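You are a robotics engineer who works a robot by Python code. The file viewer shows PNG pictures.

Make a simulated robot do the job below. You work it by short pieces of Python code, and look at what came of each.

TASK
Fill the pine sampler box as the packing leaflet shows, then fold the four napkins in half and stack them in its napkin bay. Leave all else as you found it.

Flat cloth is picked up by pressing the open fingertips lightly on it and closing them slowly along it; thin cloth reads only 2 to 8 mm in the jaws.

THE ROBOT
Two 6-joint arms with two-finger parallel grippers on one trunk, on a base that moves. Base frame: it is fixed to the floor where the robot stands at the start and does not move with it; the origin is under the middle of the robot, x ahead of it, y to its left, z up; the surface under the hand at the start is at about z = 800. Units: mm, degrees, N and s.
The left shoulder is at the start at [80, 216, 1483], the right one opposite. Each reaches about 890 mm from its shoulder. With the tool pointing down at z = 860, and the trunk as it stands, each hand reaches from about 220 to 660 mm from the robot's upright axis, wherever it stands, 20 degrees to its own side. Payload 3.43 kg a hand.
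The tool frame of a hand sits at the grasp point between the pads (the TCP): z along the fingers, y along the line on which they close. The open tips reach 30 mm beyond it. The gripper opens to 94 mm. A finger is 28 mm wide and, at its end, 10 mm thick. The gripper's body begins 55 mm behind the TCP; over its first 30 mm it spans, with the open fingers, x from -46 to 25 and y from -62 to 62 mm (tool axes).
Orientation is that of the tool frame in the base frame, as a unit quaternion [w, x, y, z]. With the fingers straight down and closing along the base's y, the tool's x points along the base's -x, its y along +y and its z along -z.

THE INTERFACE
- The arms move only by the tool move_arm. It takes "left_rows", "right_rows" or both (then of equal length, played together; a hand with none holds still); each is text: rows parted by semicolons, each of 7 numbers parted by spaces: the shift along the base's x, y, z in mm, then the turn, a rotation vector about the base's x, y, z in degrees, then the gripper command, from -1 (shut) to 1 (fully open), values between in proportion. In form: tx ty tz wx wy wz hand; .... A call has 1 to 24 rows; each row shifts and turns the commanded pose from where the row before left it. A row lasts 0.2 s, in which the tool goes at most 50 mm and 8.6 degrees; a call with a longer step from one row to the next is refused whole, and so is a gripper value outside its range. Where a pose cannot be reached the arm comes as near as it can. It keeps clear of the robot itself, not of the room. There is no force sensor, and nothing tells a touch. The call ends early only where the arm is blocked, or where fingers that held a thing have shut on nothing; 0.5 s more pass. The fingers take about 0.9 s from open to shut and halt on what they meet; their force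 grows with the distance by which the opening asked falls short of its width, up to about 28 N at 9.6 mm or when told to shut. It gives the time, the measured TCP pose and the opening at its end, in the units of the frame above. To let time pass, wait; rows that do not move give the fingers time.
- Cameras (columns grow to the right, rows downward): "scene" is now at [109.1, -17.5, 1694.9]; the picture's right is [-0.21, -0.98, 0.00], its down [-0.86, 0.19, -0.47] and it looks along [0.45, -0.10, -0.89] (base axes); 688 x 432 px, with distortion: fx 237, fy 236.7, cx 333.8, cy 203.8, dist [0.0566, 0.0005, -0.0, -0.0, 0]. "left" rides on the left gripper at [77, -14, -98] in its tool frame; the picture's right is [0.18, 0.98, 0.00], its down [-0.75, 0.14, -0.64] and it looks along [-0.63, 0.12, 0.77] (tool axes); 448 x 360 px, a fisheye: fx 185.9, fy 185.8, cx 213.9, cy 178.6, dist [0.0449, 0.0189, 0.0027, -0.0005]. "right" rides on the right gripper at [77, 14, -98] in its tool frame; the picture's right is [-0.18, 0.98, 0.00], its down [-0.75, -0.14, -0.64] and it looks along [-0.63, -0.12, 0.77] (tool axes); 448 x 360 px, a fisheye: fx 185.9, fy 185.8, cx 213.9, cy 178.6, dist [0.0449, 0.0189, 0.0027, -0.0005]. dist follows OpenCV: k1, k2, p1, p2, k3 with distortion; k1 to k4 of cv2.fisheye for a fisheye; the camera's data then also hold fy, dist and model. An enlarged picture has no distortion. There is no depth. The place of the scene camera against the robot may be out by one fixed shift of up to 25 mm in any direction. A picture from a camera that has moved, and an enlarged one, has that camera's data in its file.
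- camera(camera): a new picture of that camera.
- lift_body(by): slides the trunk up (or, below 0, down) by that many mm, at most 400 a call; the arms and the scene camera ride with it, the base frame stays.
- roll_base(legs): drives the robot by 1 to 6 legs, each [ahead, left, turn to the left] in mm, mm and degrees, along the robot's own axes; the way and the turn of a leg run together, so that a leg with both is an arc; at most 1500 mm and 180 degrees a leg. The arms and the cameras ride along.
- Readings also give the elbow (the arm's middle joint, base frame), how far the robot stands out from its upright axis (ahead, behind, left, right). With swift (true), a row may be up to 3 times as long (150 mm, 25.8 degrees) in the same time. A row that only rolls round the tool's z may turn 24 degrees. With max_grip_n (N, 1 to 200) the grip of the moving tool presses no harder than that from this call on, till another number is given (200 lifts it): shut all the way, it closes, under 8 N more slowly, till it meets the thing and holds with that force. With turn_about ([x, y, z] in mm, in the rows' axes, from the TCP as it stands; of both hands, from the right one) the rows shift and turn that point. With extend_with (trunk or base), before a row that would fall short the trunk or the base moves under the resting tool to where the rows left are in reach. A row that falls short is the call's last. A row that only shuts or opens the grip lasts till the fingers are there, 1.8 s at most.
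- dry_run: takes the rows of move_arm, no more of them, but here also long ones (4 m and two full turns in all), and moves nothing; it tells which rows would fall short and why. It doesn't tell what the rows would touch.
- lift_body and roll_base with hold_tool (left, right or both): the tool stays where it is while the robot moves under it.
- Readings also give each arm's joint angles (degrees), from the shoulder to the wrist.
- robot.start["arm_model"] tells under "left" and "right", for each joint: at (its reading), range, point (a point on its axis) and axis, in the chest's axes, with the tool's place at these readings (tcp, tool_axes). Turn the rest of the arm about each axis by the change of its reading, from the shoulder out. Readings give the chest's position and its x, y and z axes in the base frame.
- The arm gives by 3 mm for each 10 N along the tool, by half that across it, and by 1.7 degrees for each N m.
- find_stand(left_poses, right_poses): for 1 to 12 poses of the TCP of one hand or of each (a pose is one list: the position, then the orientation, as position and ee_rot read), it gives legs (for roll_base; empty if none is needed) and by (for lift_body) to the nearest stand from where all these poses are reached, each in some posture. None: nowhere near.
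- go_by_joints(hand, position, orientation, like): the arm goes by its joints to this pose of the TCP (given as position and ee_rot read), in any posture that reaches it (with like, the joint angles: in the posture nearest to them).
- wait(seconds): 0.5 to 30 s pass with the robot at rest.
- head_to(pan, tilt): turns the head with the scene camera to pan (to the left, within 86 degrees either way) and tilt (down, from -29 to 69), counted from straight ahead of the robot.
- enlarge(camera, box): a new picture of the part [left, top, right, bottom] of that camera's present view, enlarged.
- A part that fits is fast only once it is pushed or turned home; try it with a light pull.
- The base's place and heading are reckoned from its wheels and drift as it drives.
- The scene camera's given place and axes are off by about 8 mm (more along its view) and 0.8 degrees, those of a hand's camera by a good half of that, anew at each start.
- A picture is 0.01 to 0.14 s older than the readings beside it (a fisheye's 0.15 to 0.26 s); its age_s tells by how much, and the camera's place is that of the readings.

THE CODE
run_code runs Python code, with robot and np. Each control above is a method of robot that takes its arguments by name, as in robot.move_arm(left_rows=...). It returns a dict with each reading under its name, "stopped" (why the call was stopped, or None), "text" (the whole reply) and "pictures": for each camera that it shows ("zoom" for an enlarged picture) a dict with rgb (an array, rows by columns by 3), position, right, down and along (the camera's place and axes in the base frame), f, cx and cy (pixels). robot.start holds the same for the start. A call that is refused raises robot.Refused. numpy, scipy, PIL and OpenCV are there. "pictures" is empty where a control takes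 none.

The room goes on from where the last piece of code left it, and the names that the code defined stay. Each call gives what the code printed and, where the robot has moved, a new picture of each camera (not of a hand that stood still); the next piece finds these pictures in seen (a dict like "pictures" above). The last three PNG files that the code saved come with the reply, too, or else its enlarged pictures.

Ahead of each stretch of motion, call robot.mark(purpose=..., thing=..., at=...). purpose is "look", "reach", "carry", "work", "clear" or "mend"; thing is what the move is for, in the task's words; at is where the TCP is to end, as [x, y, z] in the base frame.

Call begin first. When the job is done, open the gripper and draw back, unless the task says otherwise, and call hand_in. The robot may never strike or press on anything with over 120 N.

Request:
begin()

```text
The code runs in /workdir/runs/start0.
clock: 0.0
left_position: [525.8, 79.3, 1041.8]
left_ee_rot: [0.0, 0.0, 1.0, 0.0]
left_gripper_width: 94.1
left_joint angles: [-17.0, 20.1, 0.0, 93.1, 0.0, -113.2, 17.0]
left_elbow: [233.0, 169.0, 1156.0]
right_position: [505.9, -388.2, 950.8]
right_ee_rot: [0.0, 0.0, 1.0, 0.0]
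right_gripper_width: 94.1
right_joint angles: [22.1, 16.7, 0.0, 81.6, 0.0, -98.3, -22.0]
right_elbow: [209.0, -268.0, 1147.0]
trunk travel left (down, up): [-815.0, 25.0]
robot x, y, heading: [2.8, -0.4, 0.1]
stands out: [570.0, 330.0, 300.0, 450.0]
chest position: [0.4, -0.1, 1483.2]
chest axes: [[1.0, 0.0, -0.0002], [0.0, 1.0, 0.0001], [0.0002, -0.0001, 1.0]]
head pan, tilt: [-12.4, 62.2]
at 0 s; pictures: scene, right, left
```

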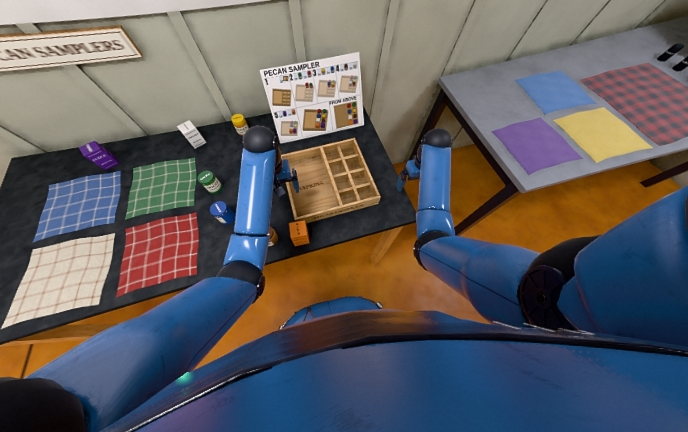

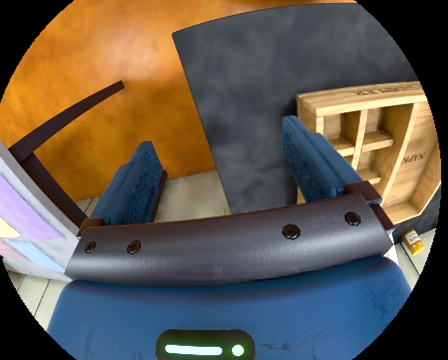

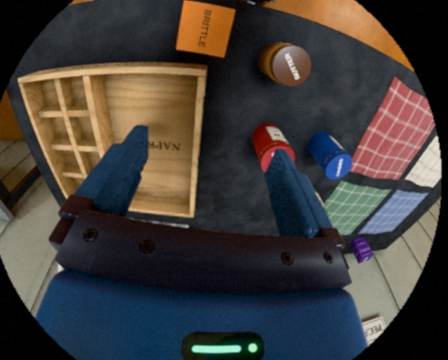

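```python
from PIL import Image
import cv2
print(robot.start.keys())
print(robot.start['text'])
print(robot.start['arm_model'])
for k,v in robot.start['pictures'].items():
    print(k,{a:b for a,b in v.items() if a!='rgb'})
r=robot.enlarge(camera='scene',box=[252,45,372,150])
print({a:b for a,b in r['pictures']['zoom'].items() if a!='rgb'},r['pictures']['zoom']['rgb'].shape)
r=robot.enlarge(camera='scene',box=[170,100,400,260])
r=robot.enlarge(camera='scene',box=[0,125,250,345])
```

```text
dict_keys(['stopped', 'text', 'clock', 'left_position', 'left_ee_rot', 'left_gripper_width', 'left_joint angles', 'left_elbow', 'right_position', 'right_ee_rot', 'right_gripper_width', 'right_joint angles', 'right_elbow', 'trunk travel left (down, up)', 'robot x, y, heading', 'stands out', 'chest position', 'chest axes', 'head pan, tilt', 'pictures', 'arm_model'])
clock: 0.0
left_position: [525.8, 79.3, 1041.8]
left_ee_rot: [0.0, 0.0, 1.0, 0.0]
left_gripper_width: 94.1
left_joint angles: [-17.0, 20.1, 0.0, 93.1, 0.0, -113.2, 17.0]
left_elbow: [233.0, 169.0, 1156.0]
right_position: [505.9, -388.2, 950.8]
right_ee_rot: [0.0, 0.0, 1.0, 0.0]
right_gripper_width: 94.1
right_joint angles: [22.1, 16.7, 0.0, 81.6, 0.0, -98.3, -22.0]
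right_elbow: [209.0, -268.0, 1147.0]
trunk travel left (down, up): [-815.0, 25.0]
robot x, y, heading: [2.8, -0.4, 0.1]
stands out: [570.0, 330.0, 300.0, 450.0]
chest position: [0.4, -0.1, 1483.2]
chest axes: [[1.0, 0.0, -0.0002], [0.0, 1.0, 0.0001], [0.0002, -0.0001, 1.0]]
head pan, tilt: [-12.4, 62.2]
{'left': {'at': [-17.01, 20.14, 0.0, 93.1, -0.01, -113.23, 17.02], 'range': [[-107.0, 107.0], [-66.0, 124.0], [0.0, 0.0], [2.0, 147.0], [-164.0, 164.0], [-115.0, 115.0], [-172.0, 172.0]], 'point': [[79.6, 215.7, 102.1], [79.6, 215.7, 0.2], [115.5, 204.8, -101.9], [232.3, 169.0, -327.3], [335.5, 137.4, -321.2], [525.2, 79.4, -235.9], [525.3, 79.4, -305.9]], 'axis': [[-0.0002, 0.0001, 1.0], [-0.2926, -0.9562, 0.0], [0.0, 0.0, 0.0], [-0.2926, -0.9562, 0.0], [-0.8786, 0.2688, -0.3947], [-0.2925, -0.9563, -0.0001], [-0.0003, 0.0, 1.0]], 'slides': [False, False, False, False, False, False, False], 'tcp': [525.3, 79.4, -440.9], 'tool_axes': [[-1.0, -0.0002, -0.0003], [-0.0002, 1.0, 0.0], [0.0003, 0.0, -1.0]]}, 'right': {'at': [22.06, 16.71, 0.0, 81.6, 0.0, -98.31, -22.02], 'range': [[-107.0, 107.0], [-66.0, 124.0], [0.0, 0.0], [2.0, 147.0], [-164.0, 164.0], [-115.0, 115.0], [-172.0, 172.0]], 'point': [[79.6, -215.5, 102.1], [79.6, -215.5, 0.2], [108.6, -227.3, -103.9], [209.2, -268.0, -336.2], [307.3, -307.8, -358.1], [505.3, -388.1, -326.8], [505.4, -388.1, -396.8]], 'axis': [[0.0002, -0.0001, -1.0], [-0.3756, -0.9268, 0.0], [0.0, 0.0, 0.0], [-0.3756, -0.9268, 0.0], [0.917, -0.3717, 0.1449], [-0.3756, -0.9268, -0.0001], [0.0004, 0.0, -1.0]], 'slides': [False, False, False, False, False, False, False], 'tcp': [505.4, -388.1, -531.8], 'tool_axes': [[-1.0, 0.0008, -0.0004], [0.0008, 1.0, 0.0], [0.0004, 0.0, -1.0]]}}
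scene {'position': array([ 109.1,  -17.5, 1694.9]), 'right': array([-0.215 , -0.9766,  0.    ]), 'down': array([-0.8643,  0.1903, -0.4656]), 'along': array([ 0.4547, -0.1001, -0.885 ]), 'f': 237.0, 'cx': 333.8, 'cy': 203.8, 'fy': 236.7, 'dist': array([ 0.0566,  0.0005, -0.    , -0.    ,  0.    ]), 'model': 'radial', 'age_s': 0.041}
right {'position': array([ 429.2, -373.8, 1048.7]), 'right': array([1.861e-01, 9.826e-01, 7.000e-04]), 'down': array([ 0.7534, -0.143 ,  0.6419]), 'along': array([ 0.6307, -0.1189, -0.7668]), 'f': 185.9, 'cx': 213.9, 'cy': 178.6, 'fy': 185.8, 'dist': array([ 0.0449,  0.0189,  0.0027, -0.0005]), 'model': 'fisheye', 'age_s': 0.207}
left {'position': array([ 449.1,   64.3, 1139.5]), 'right': array([-1.832e-01,  9.831e-01,  7.000e-04]), 'down': array([0.7539, 0.1401, 0.6419]), 'along': array([ 0.631 ,  0.1181, -0.7668]), 'f': 185.9, 'cx': 213.9, 'cy': 178.6, 'fy': 185.8, 'dist': array([ 0.0449,  0.0189,  0.0027, -0.0005]), 'model': 'fisheye', 'age_s': 0.195}
{'position': array([ 109.1,  -17.5, 1694.9]), 'right': array([-0.215 , -0.9766,  0.    ]), 'down': array([-0.8643,  0.1903, -0.4656]), 'along': array([ 0.4547, -0.1001, -0.885 ]), 'f': 1008.1, 'cx': 435.4, 'cy': 659.9, 'age_s': 0.041} (433, 688, 3)
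at 0 s; pictures: 002_zoom.png, 003_zoom.png, 004_zoom.png
```

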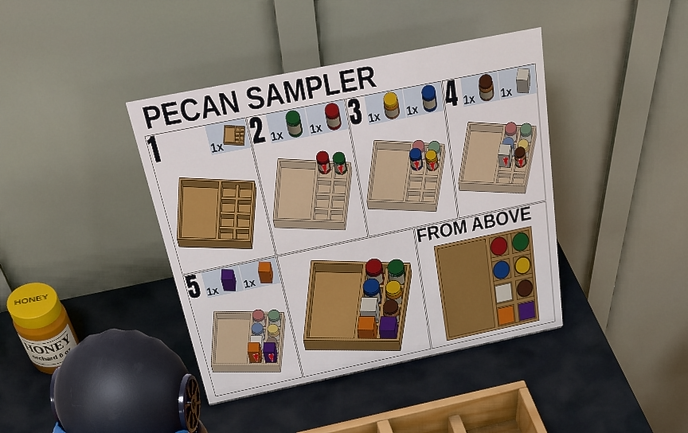

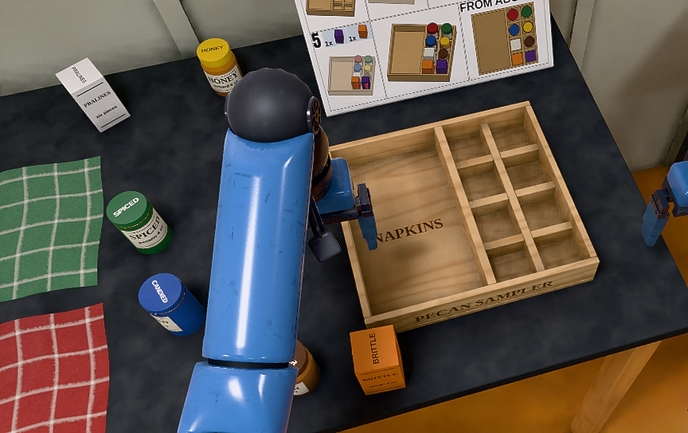

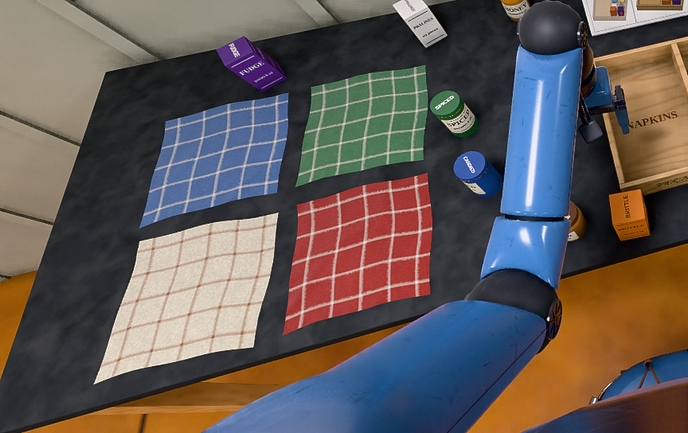

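```python
r=robot.enlarge(camera='scene',box=[258,55,322,105])
r=robot.enlarge(camera='scene',box=[310,52,364,100])
r=robot.enlarge(camera='scene',box=[274,92,366,140])
```

```text
at 0 s; pictures: 005_zoom.png, 006_zoom.png, 007_zoom.png
```

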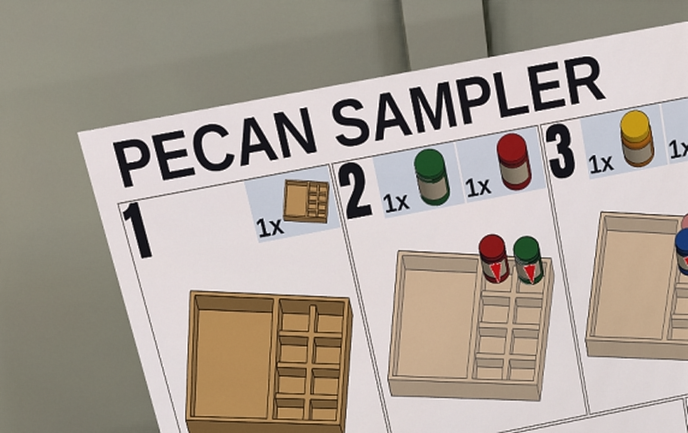

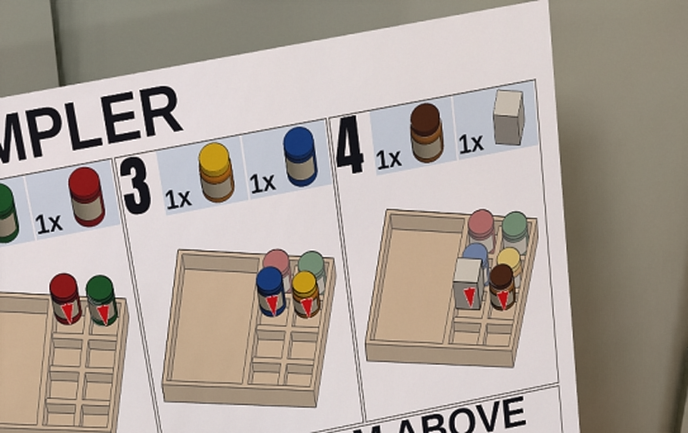

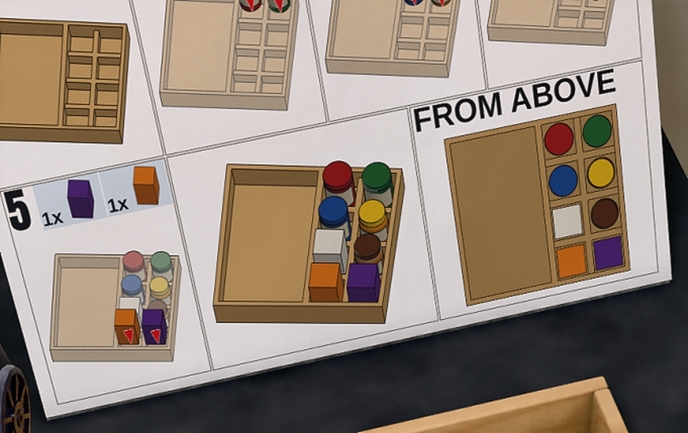

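```python
import numpy as np, cv2
from PIL import Image, ImageDraw
from scipy.spatial.transform import Rotation as R
from scipy.optimize import least_squares
np.set_printoptions(precision=1,suppress=True,linewidth=150)
def K(c): return np.array([[c['f'],0,c['cx']],[0,c.get('fy',c['f']),c['cy']],[0,0,1.]])
def CR(c):
    M=np.array([c['right'],c['down'],c['along']],float)
    u,s,vt=np.linalg.svd(M); return u@vt
def ray(c,uv):
    uv=np.array(uv,float).reshape(-1,1,2)
    if c.get('model')=='fisheye':
        x=(uv[:,0,0]-c['cx'])/c['f']; y=(uv[:,0,1]-c['cy'])/c['fy']
        td=np.hypot(x,y); t=td.copy(); k=c['dist']
        for i in range(30):
            t=td/(1+k[0]*t**2+k[1]*t**4+k[2]*t**6+k[3]*t**8)*0.5+0.5*t
        s=np.sin(t)/np.maximum(td,1e-9)
        d=np.stack([x*s,y*s,np.cos(t)],1)
    else:
        if 'dist' in c: p=cv2.undistortPointsIter(uv,K(c),np.array(c['dist'],float),None,None,(3,100,1e-9))[:,0]
        else: p=(uv[:,0]-[c['cx'],c['cy']])/c['f']
        d=np.c_[p,np.ones(len(p))]
    d=d@CR(c); return d/np.linalg.norm(d,axis=1)[:,None]
def proj(c,P):
    P=np.array(P,float).reshape(-1,3); q=(P-c['position'])@CR(c).T
    if c.get('model')=='fisheye':
        r=np.hypot(q[:,0],q[:,1]); t=np.arctan2(r,q[:,2]); k=c['dist']
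        td=t*(1+k[0]*t**2+k[1]*t**4+k[2]*t**6+k[3]*t**8); s=td/np.maximum(r,1e-9)
        return np.c_[c['cx']+c['f']*q[:,0]*s,c['cy']+c['fy']*q[:,1]*s]
    x=q[:,0]/q[:,2]; y=q[:,1]/q[:,2]
    if 'dist' in c:
        k=c['dist']; r2=x*x+y*y; s=1+k[0]*r2+k[1]*r2*r2+k[4]*r2**3; x=x*s;y=y*s
    return np.c_[c['cx']+c['f']*x,c['cy']+c.get('fy',c['f'])*y]
def onz(c,uv,z):
    d=ray(c,uv); p=np.array(c['position']); t=(z-p[2])/d[:,2]; return p+d*t[:,None]
def tri(*a):
    A=np.zeros((3,3));b=np.zeros(3);L=[]
    for c,uv in a:
        d=ray(c,uv)[0];M=np.eye(3)-np.outer(d,d);A+=M;b+=M@c['position'];L.append((M,c['position']))
    P=np.linalg.solve(A,b); return P,[round(float(np.linalg.norm(M@(P-p))),1) for M,p in L]
def ortho(c,z,x0,x1,y0,y1,s=1.0,grid=50,name=None):
    # image: up=+x, left=+y
    W=int((y1-y0)*s);H=int((x1-x0)*s)
    yy,xx=np.meshgrid(y1-np.arange(W)/s,x1-np.arange(H)/s)
    uv=proj(c,np.c_[xx.ravel(),yy.ravel(),np.full(xx.size,z)]).astype(np.float32).reshape(H,W,2)
    im=cv2.remap(np.ascontiguousarray(c['rgb']),uv[...,0],uv[...,1],cv2.INTER_CUBIC)
    if grid:
        o=im.copy()
        for x in range(int(np.ceil(x0/grid))*grid,int(x1)+1,grid):
            v=int(round((x1-x)*s));cv2.line(o,(0,v),(W,v),(0,255,255),1);cv2.putText(im,str(x),(2,v-2),0,0.4,(255,255,0),1);cv2.putText(o,str(x),(2,v-2),0,0.4,(255,255,0),1)
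        for y in range(int(np.ceil(y0/grid))*grid,int(y1)+1,grid):
            u=int(round((y1-y)*s));cv2.line(o,(u,0),(u,H),(0,255,255),1);cv2.putText(im,str(y),(u+2,12),0,0.4,(255,255,0),1);cv2.putText(o,str(y),(u+2,12),0,0.4,(255,255,0),1)
        im=cv2.addWeighted(im,0.7,o,0.3,0)
    if name: Image.fromarray(im).save(name)
    return im
def zoom(cam,box): return robot.enlarge(camera=cam,box=box)['pictures']['zoom']
def save(c,name,s=1):
    im=c['rgb']
    if s!=1: im=cv2.resize(im,None,fx=s,fy=s,interpolation=cv2.INTER_CUBIC)
    Image.fromarray(im).save(name)
S0=robot.start['pictures']['scene'];L0=robot.start['pictures']['left'];R0=robot.start['pictures']['right']
ortho(S0,800,150,950,-450,1250,0.8,100,'o1.png')
ortho(L0,800,250,800,-350,500,1.3,50,'o2.png')
ortho(R0,800,250,800,-500,200,1.3,50,'o3.png')
```

```text
at 0 s; pictures: o1.png, o2.png, o3.png
```

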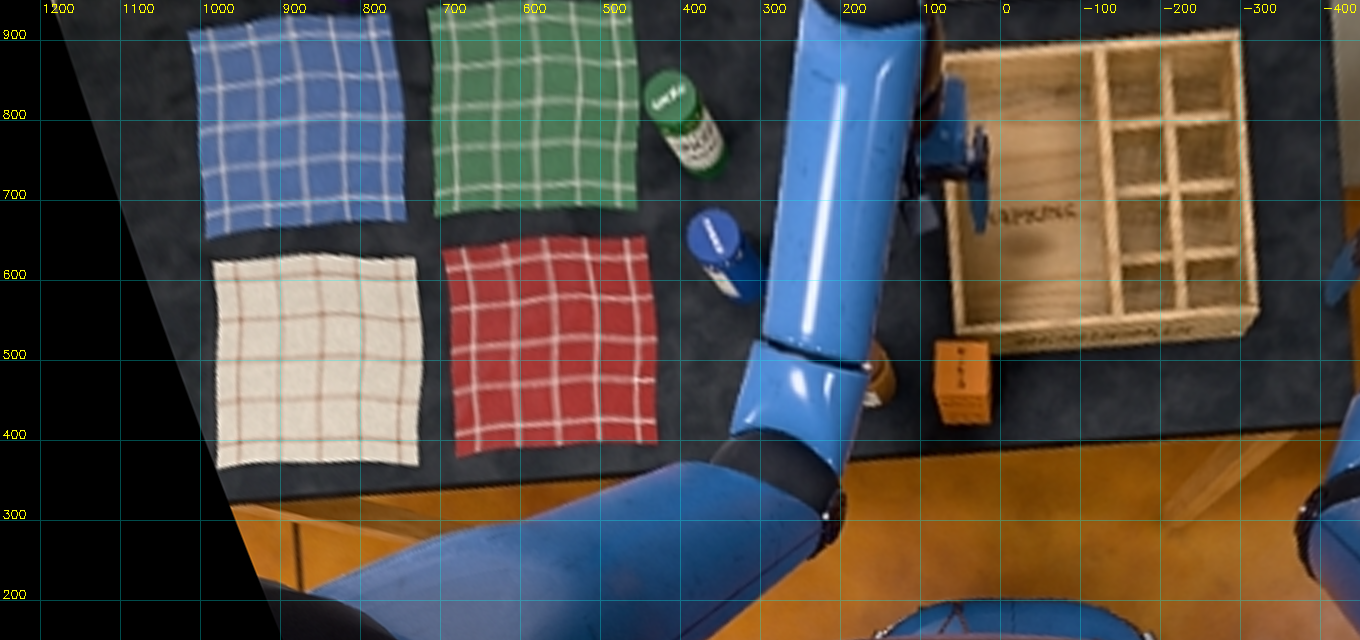

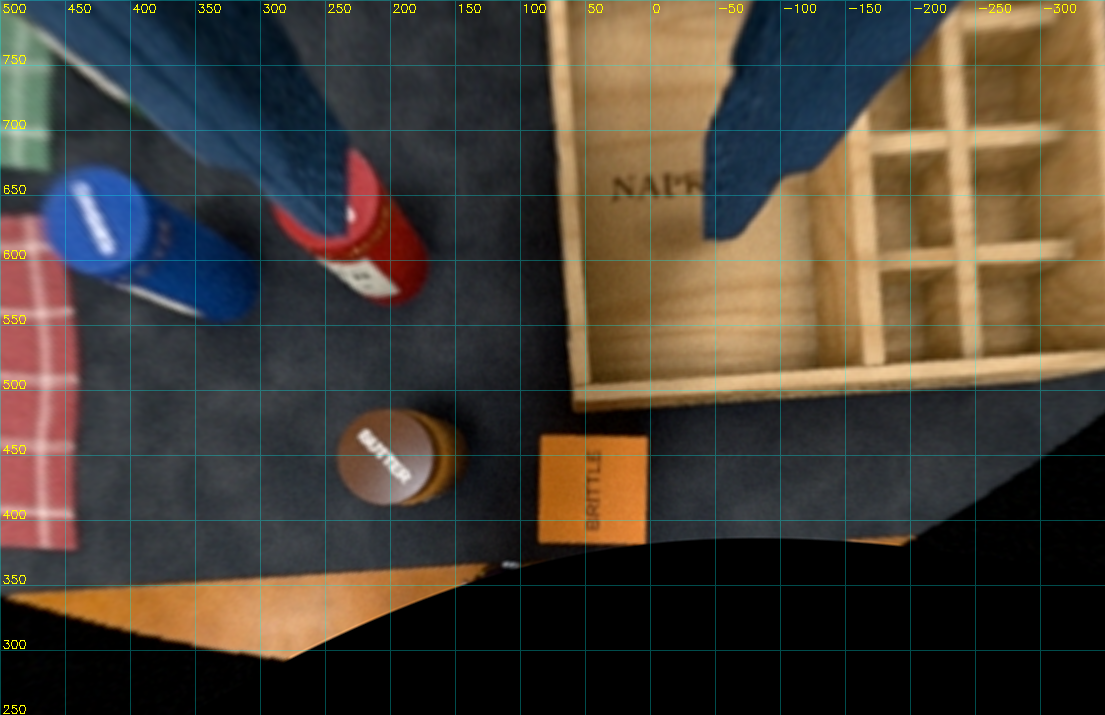

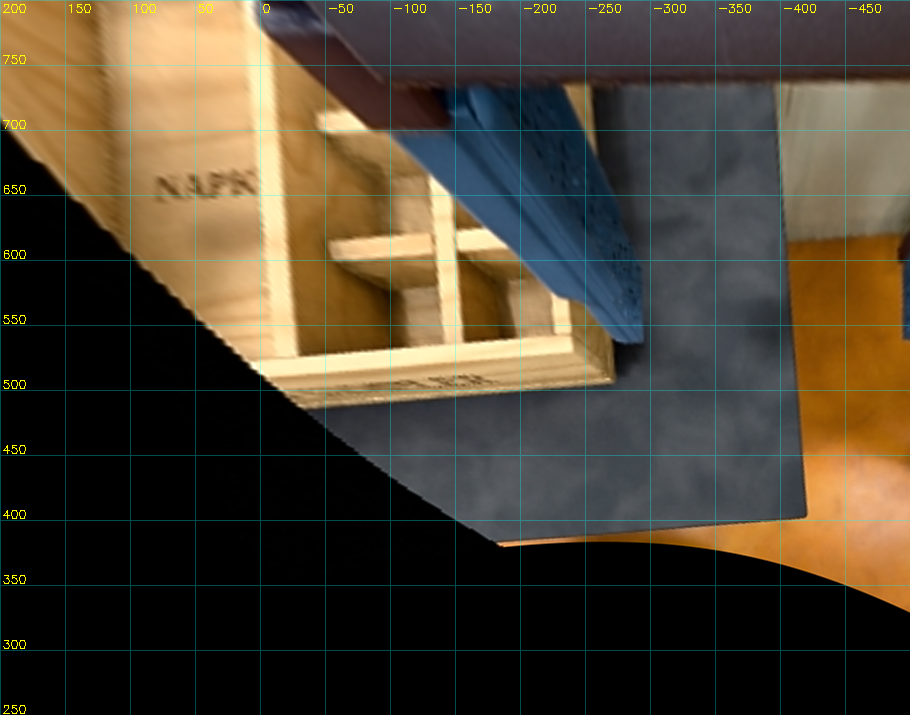

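```python
Z={}
Z['s_box']=zoom('scene',[268,130,398,232])
Z['l_box']=zoom('left',[10,50,220,230])
Z['r_box']=zoom('right',[285,70,448,240])
for k in ['s_box','l_box','r_box']:
    print(Z[k]['rgb'].shape,{a:b for a,b in Z[k].items() if a!='rgb'})
    save(Z[k],k+'.png',2)
```

```text
(433, 688, 3) {'position': array([ 109.1,  -17.5, 1694.9]), 'right': array([-0.2, -1. ,  0. ]), 'down': array([-0.9,  0.2, -0.5]), 'along': array([ 0.5, -0.1, -0.9]), 'f': 1009.8, 'cx': 347.3, 'cy': 312.9, 'age_s': 0.041}
(448, 448, 3) {'position': array([ 449.1,   64.3, 1139.5]), 'right': array([-0.2,  1. ,  0. ]), 'down': array([0.8, 0.1, 0.6]), 'along': array([ 0.6,  0.1, -0.8]), 'f': 174.2, 'cx': 373.4, 'cy': 373.4, 'age_s': 0.195}
(448, 448, 3) {'position': array([ 429.2, -373.8, 1048.7]), 'right': array([0.2, 1. , 0. ]), 'down': array([ 0.8, -0.1,  0.6]), 'along': array([ 0.6, -0.1, -0.8]), 'f': 104.4, 'cx': 223.8, 'cy': 223.8, 'age_s': 0.207}
at 0 s; pictures: s_box.png, l_box.png, r_box.png
```

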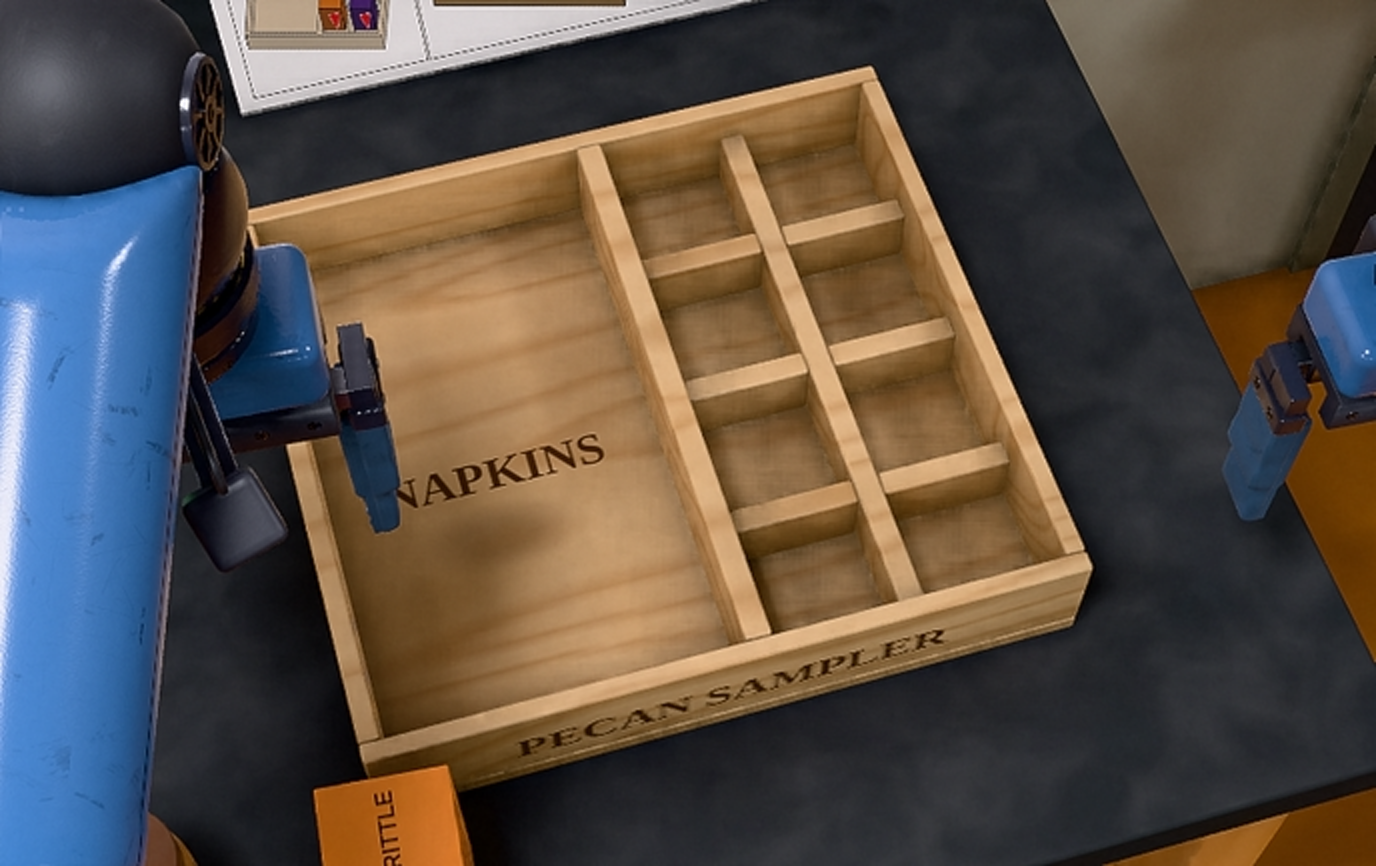

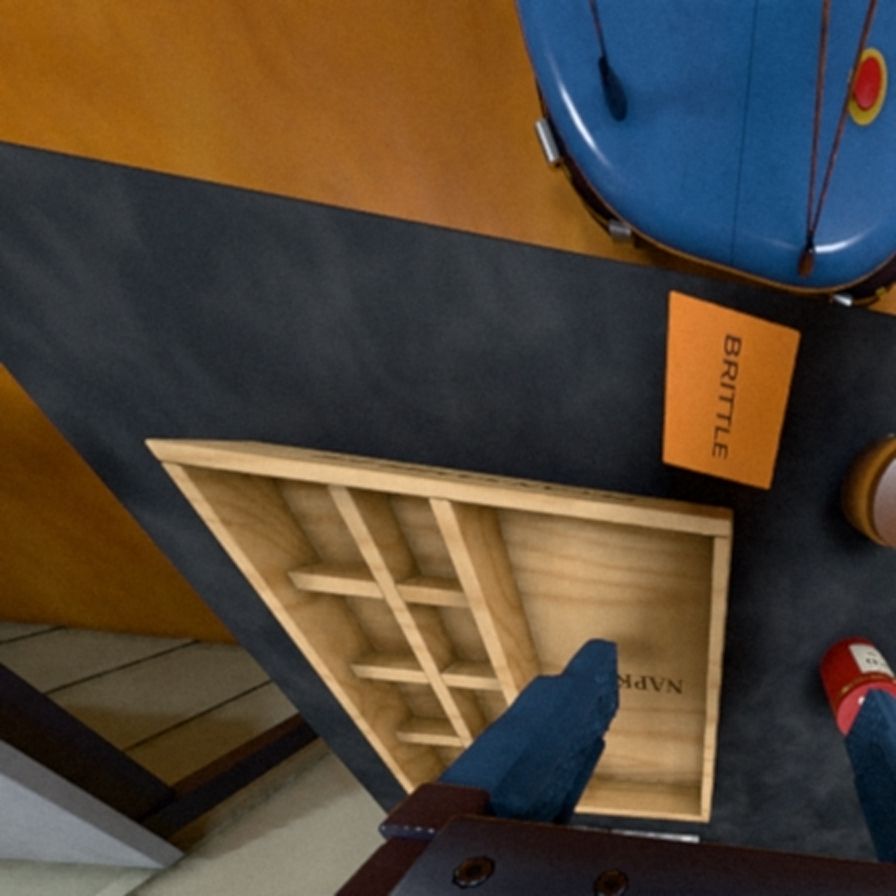

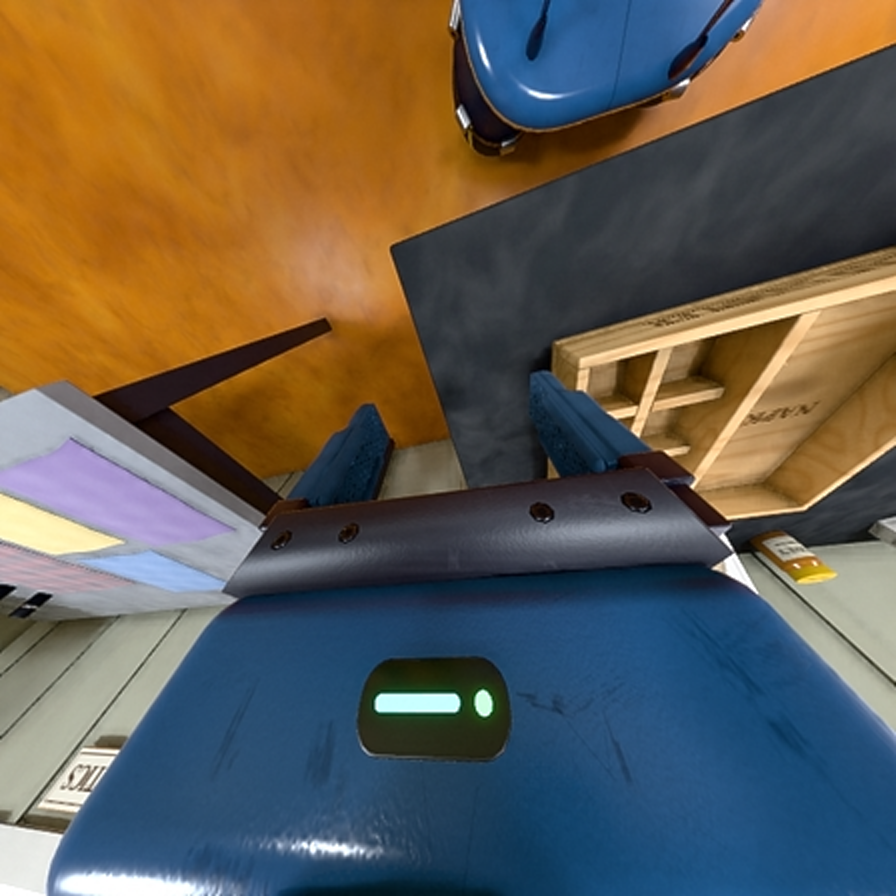

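```python
h=lambda u,v,s=2:((u+.5)/s-.5,(v+.5)/s-.5)
s,l,r=Z['s_box'],Z['l_box'],Z['r_box']
print('FRtop',tri((l,h(146,440)),(r,h(578,357))),tri((s,h(1092,566)),(l,h(146,440)),(r,h(578,357))))
print('BLtop',tri((l,h(710,821)),(r,h(807,511))),tri((s,h(246,211)),(l,h(710,821))))
print('div',tri((l,h(429,498)),(r,h(800,315))),tri((s,h(772,632)),(l,h(429,498))))
print('FLtop',tri((s,h(364,758)),(l,h(733,508))))
print('brittle',tri((s,h(314,789)),(l,h(770,489))),tri((s,h(448,766)),(l,h(663,461))))
Z['s_far']=zoom('scene',[170,105,262,160])
Z['s_mid']=zoom('scene',[188,163,320,255])
Z['l_it']=zoom('left',[230,30,370,190])
for k in ['s_far','s_mid','l_it']:
    save(Z[k],k+'.png',2)
```

```text
FRtop (array([ 503.5, -278.7,  869.6]), [2.6, 2.6]) (array([ 507.3, -285.6,  875.9]), [15.6, 8.5, 9.6])
BLtop (array([781.7,  82. , 878.8]), [1.3, 1.3]) (array([881.2,  78.9, 801.1]), [8.2, 8.2])
div (array([ 502.5, -127.2,  871.4]), [3.1, 3.1]) (array([ 516. , -141.2,  863. ]), [9.7, 9.7])
FLtop (array([473.1,  52.3, 921.5]), [8.9, 8.9])
brittle (array([459.7,  70.9, 933.9]), [6.3, 6.3]) (array([462.3,  16.8, 916.8]), [7.8, 7.8])
at 0 s; pictures: s_far.png, s_mid.png, l_it.png
```

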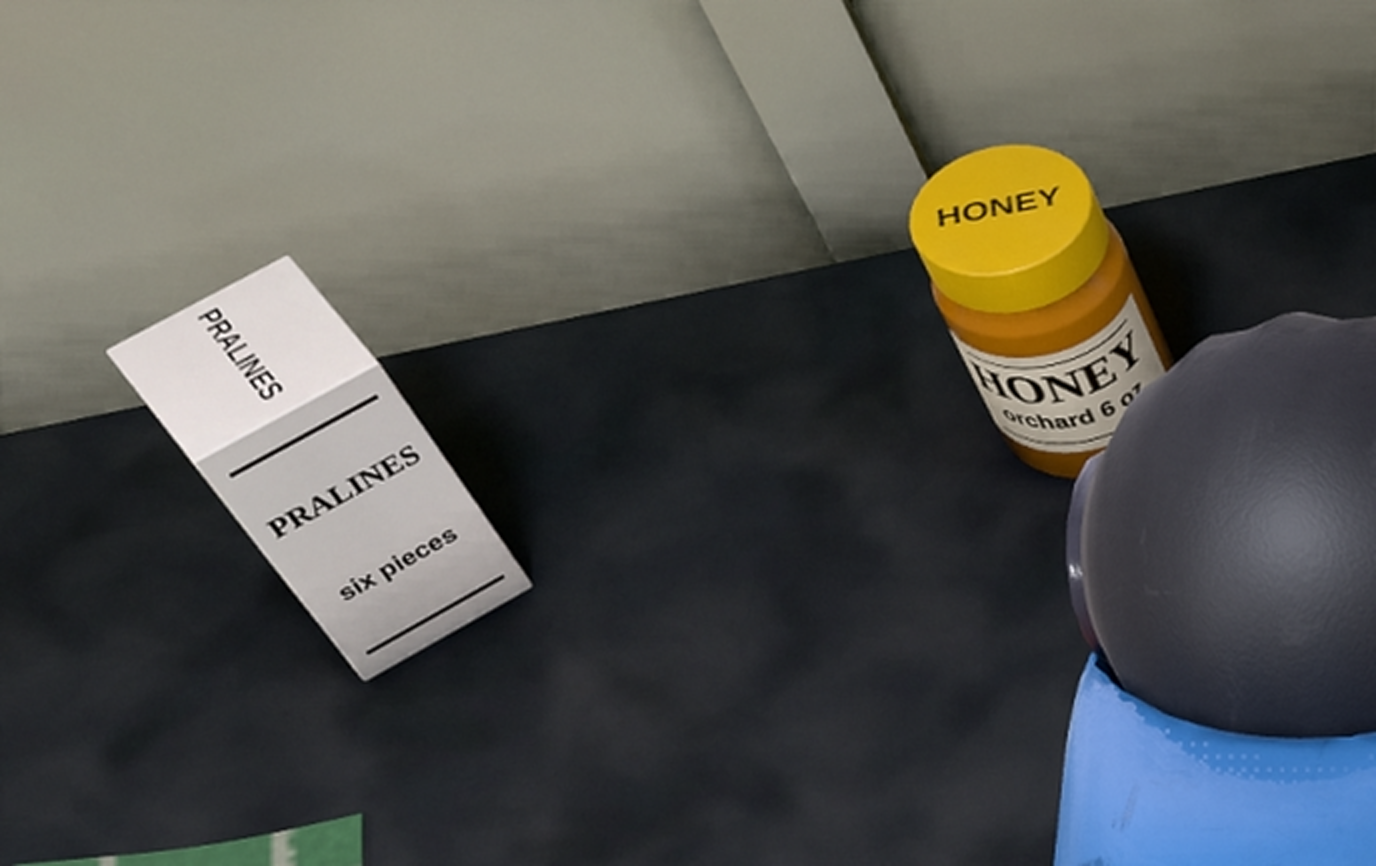

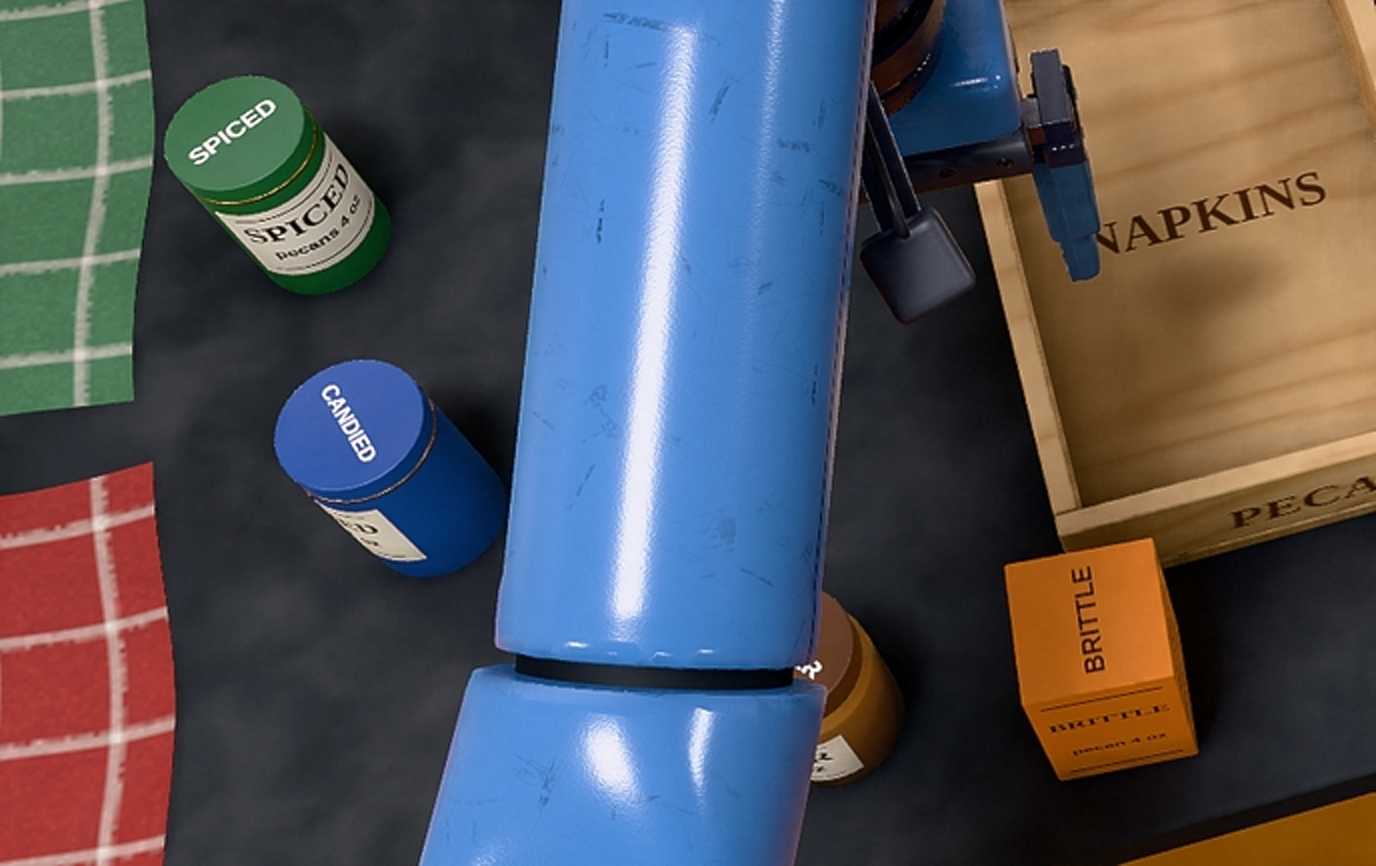

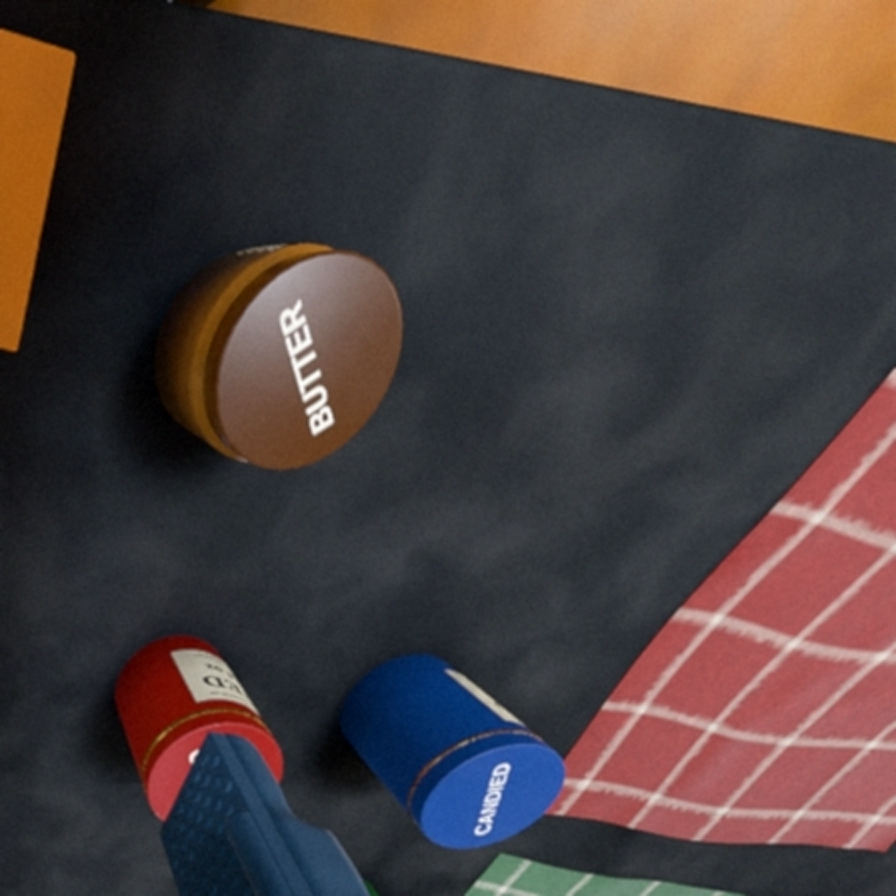

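```python
Z['l_b1']=zoom('left',[18,65,110,160])
Z['l_b2']=zoom('left',[120,0,240,120])
Z['l_b3']=zoom('left',[115,115,300,225])
for k in ['l_b1','l_b2','l_b3']:
    save(Z[k],k+'.png',2); print(Z[k]['f'])
```

```text
385.5
406.8
402.8
at 0 s; pictures: l_b1.png, l_b2.png, l_b3.png
```

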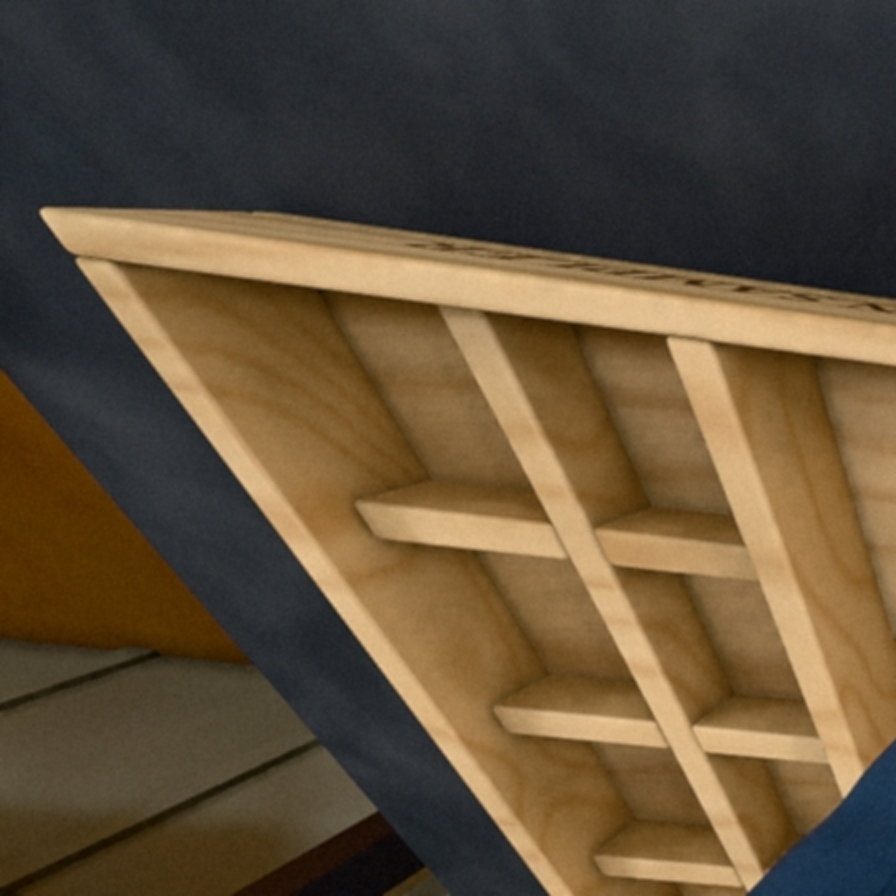

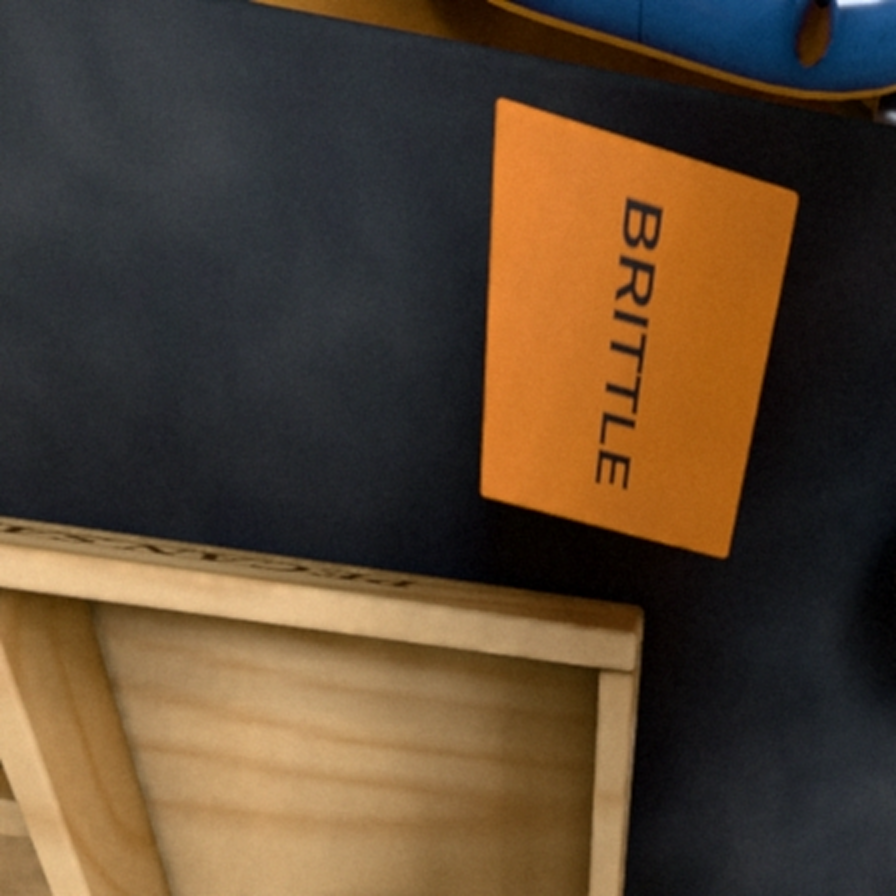

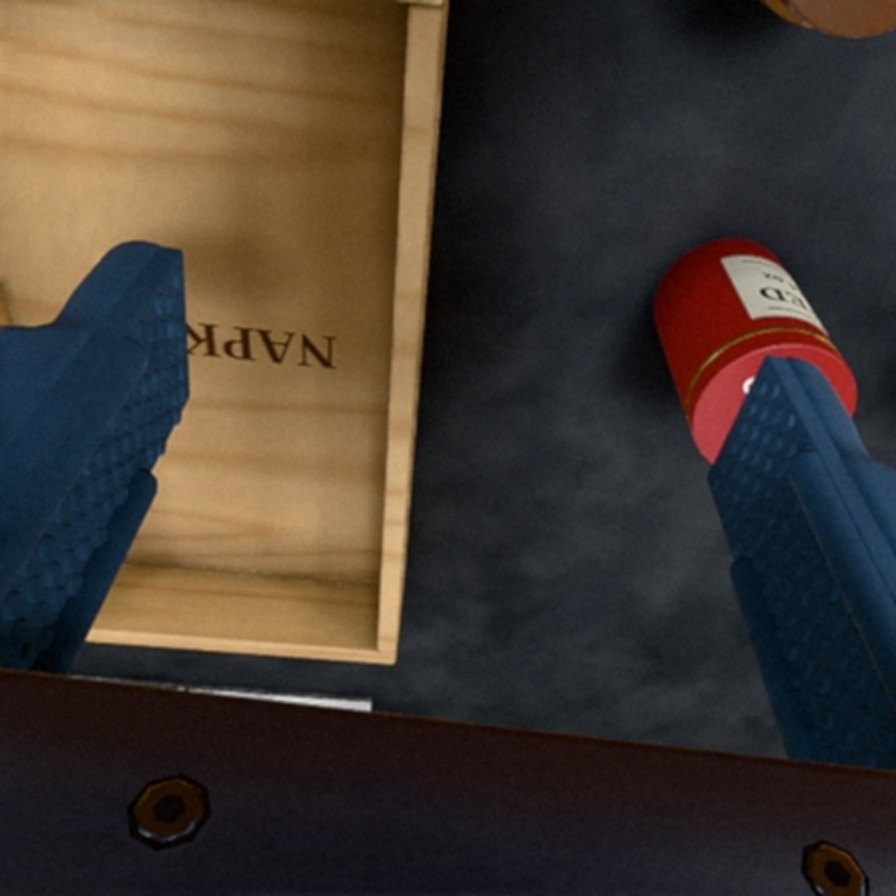

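```python
Z['r_b1']=zoom('right',[275,85,385,165])
Z['r_b2']=zoom('right',[125,20,305,165])
Z['s_r']=zoom('scene',[340,150,440,240])
for k in ['r_b1','r_b2','s_r']:
    save(Z[k],k+'.png',2); print(Z[k]['f'])
```

```text
454.2
338.2
1141.8
at 0 s; pictures: r_b1.png, r_b2.png, s_r.png
```

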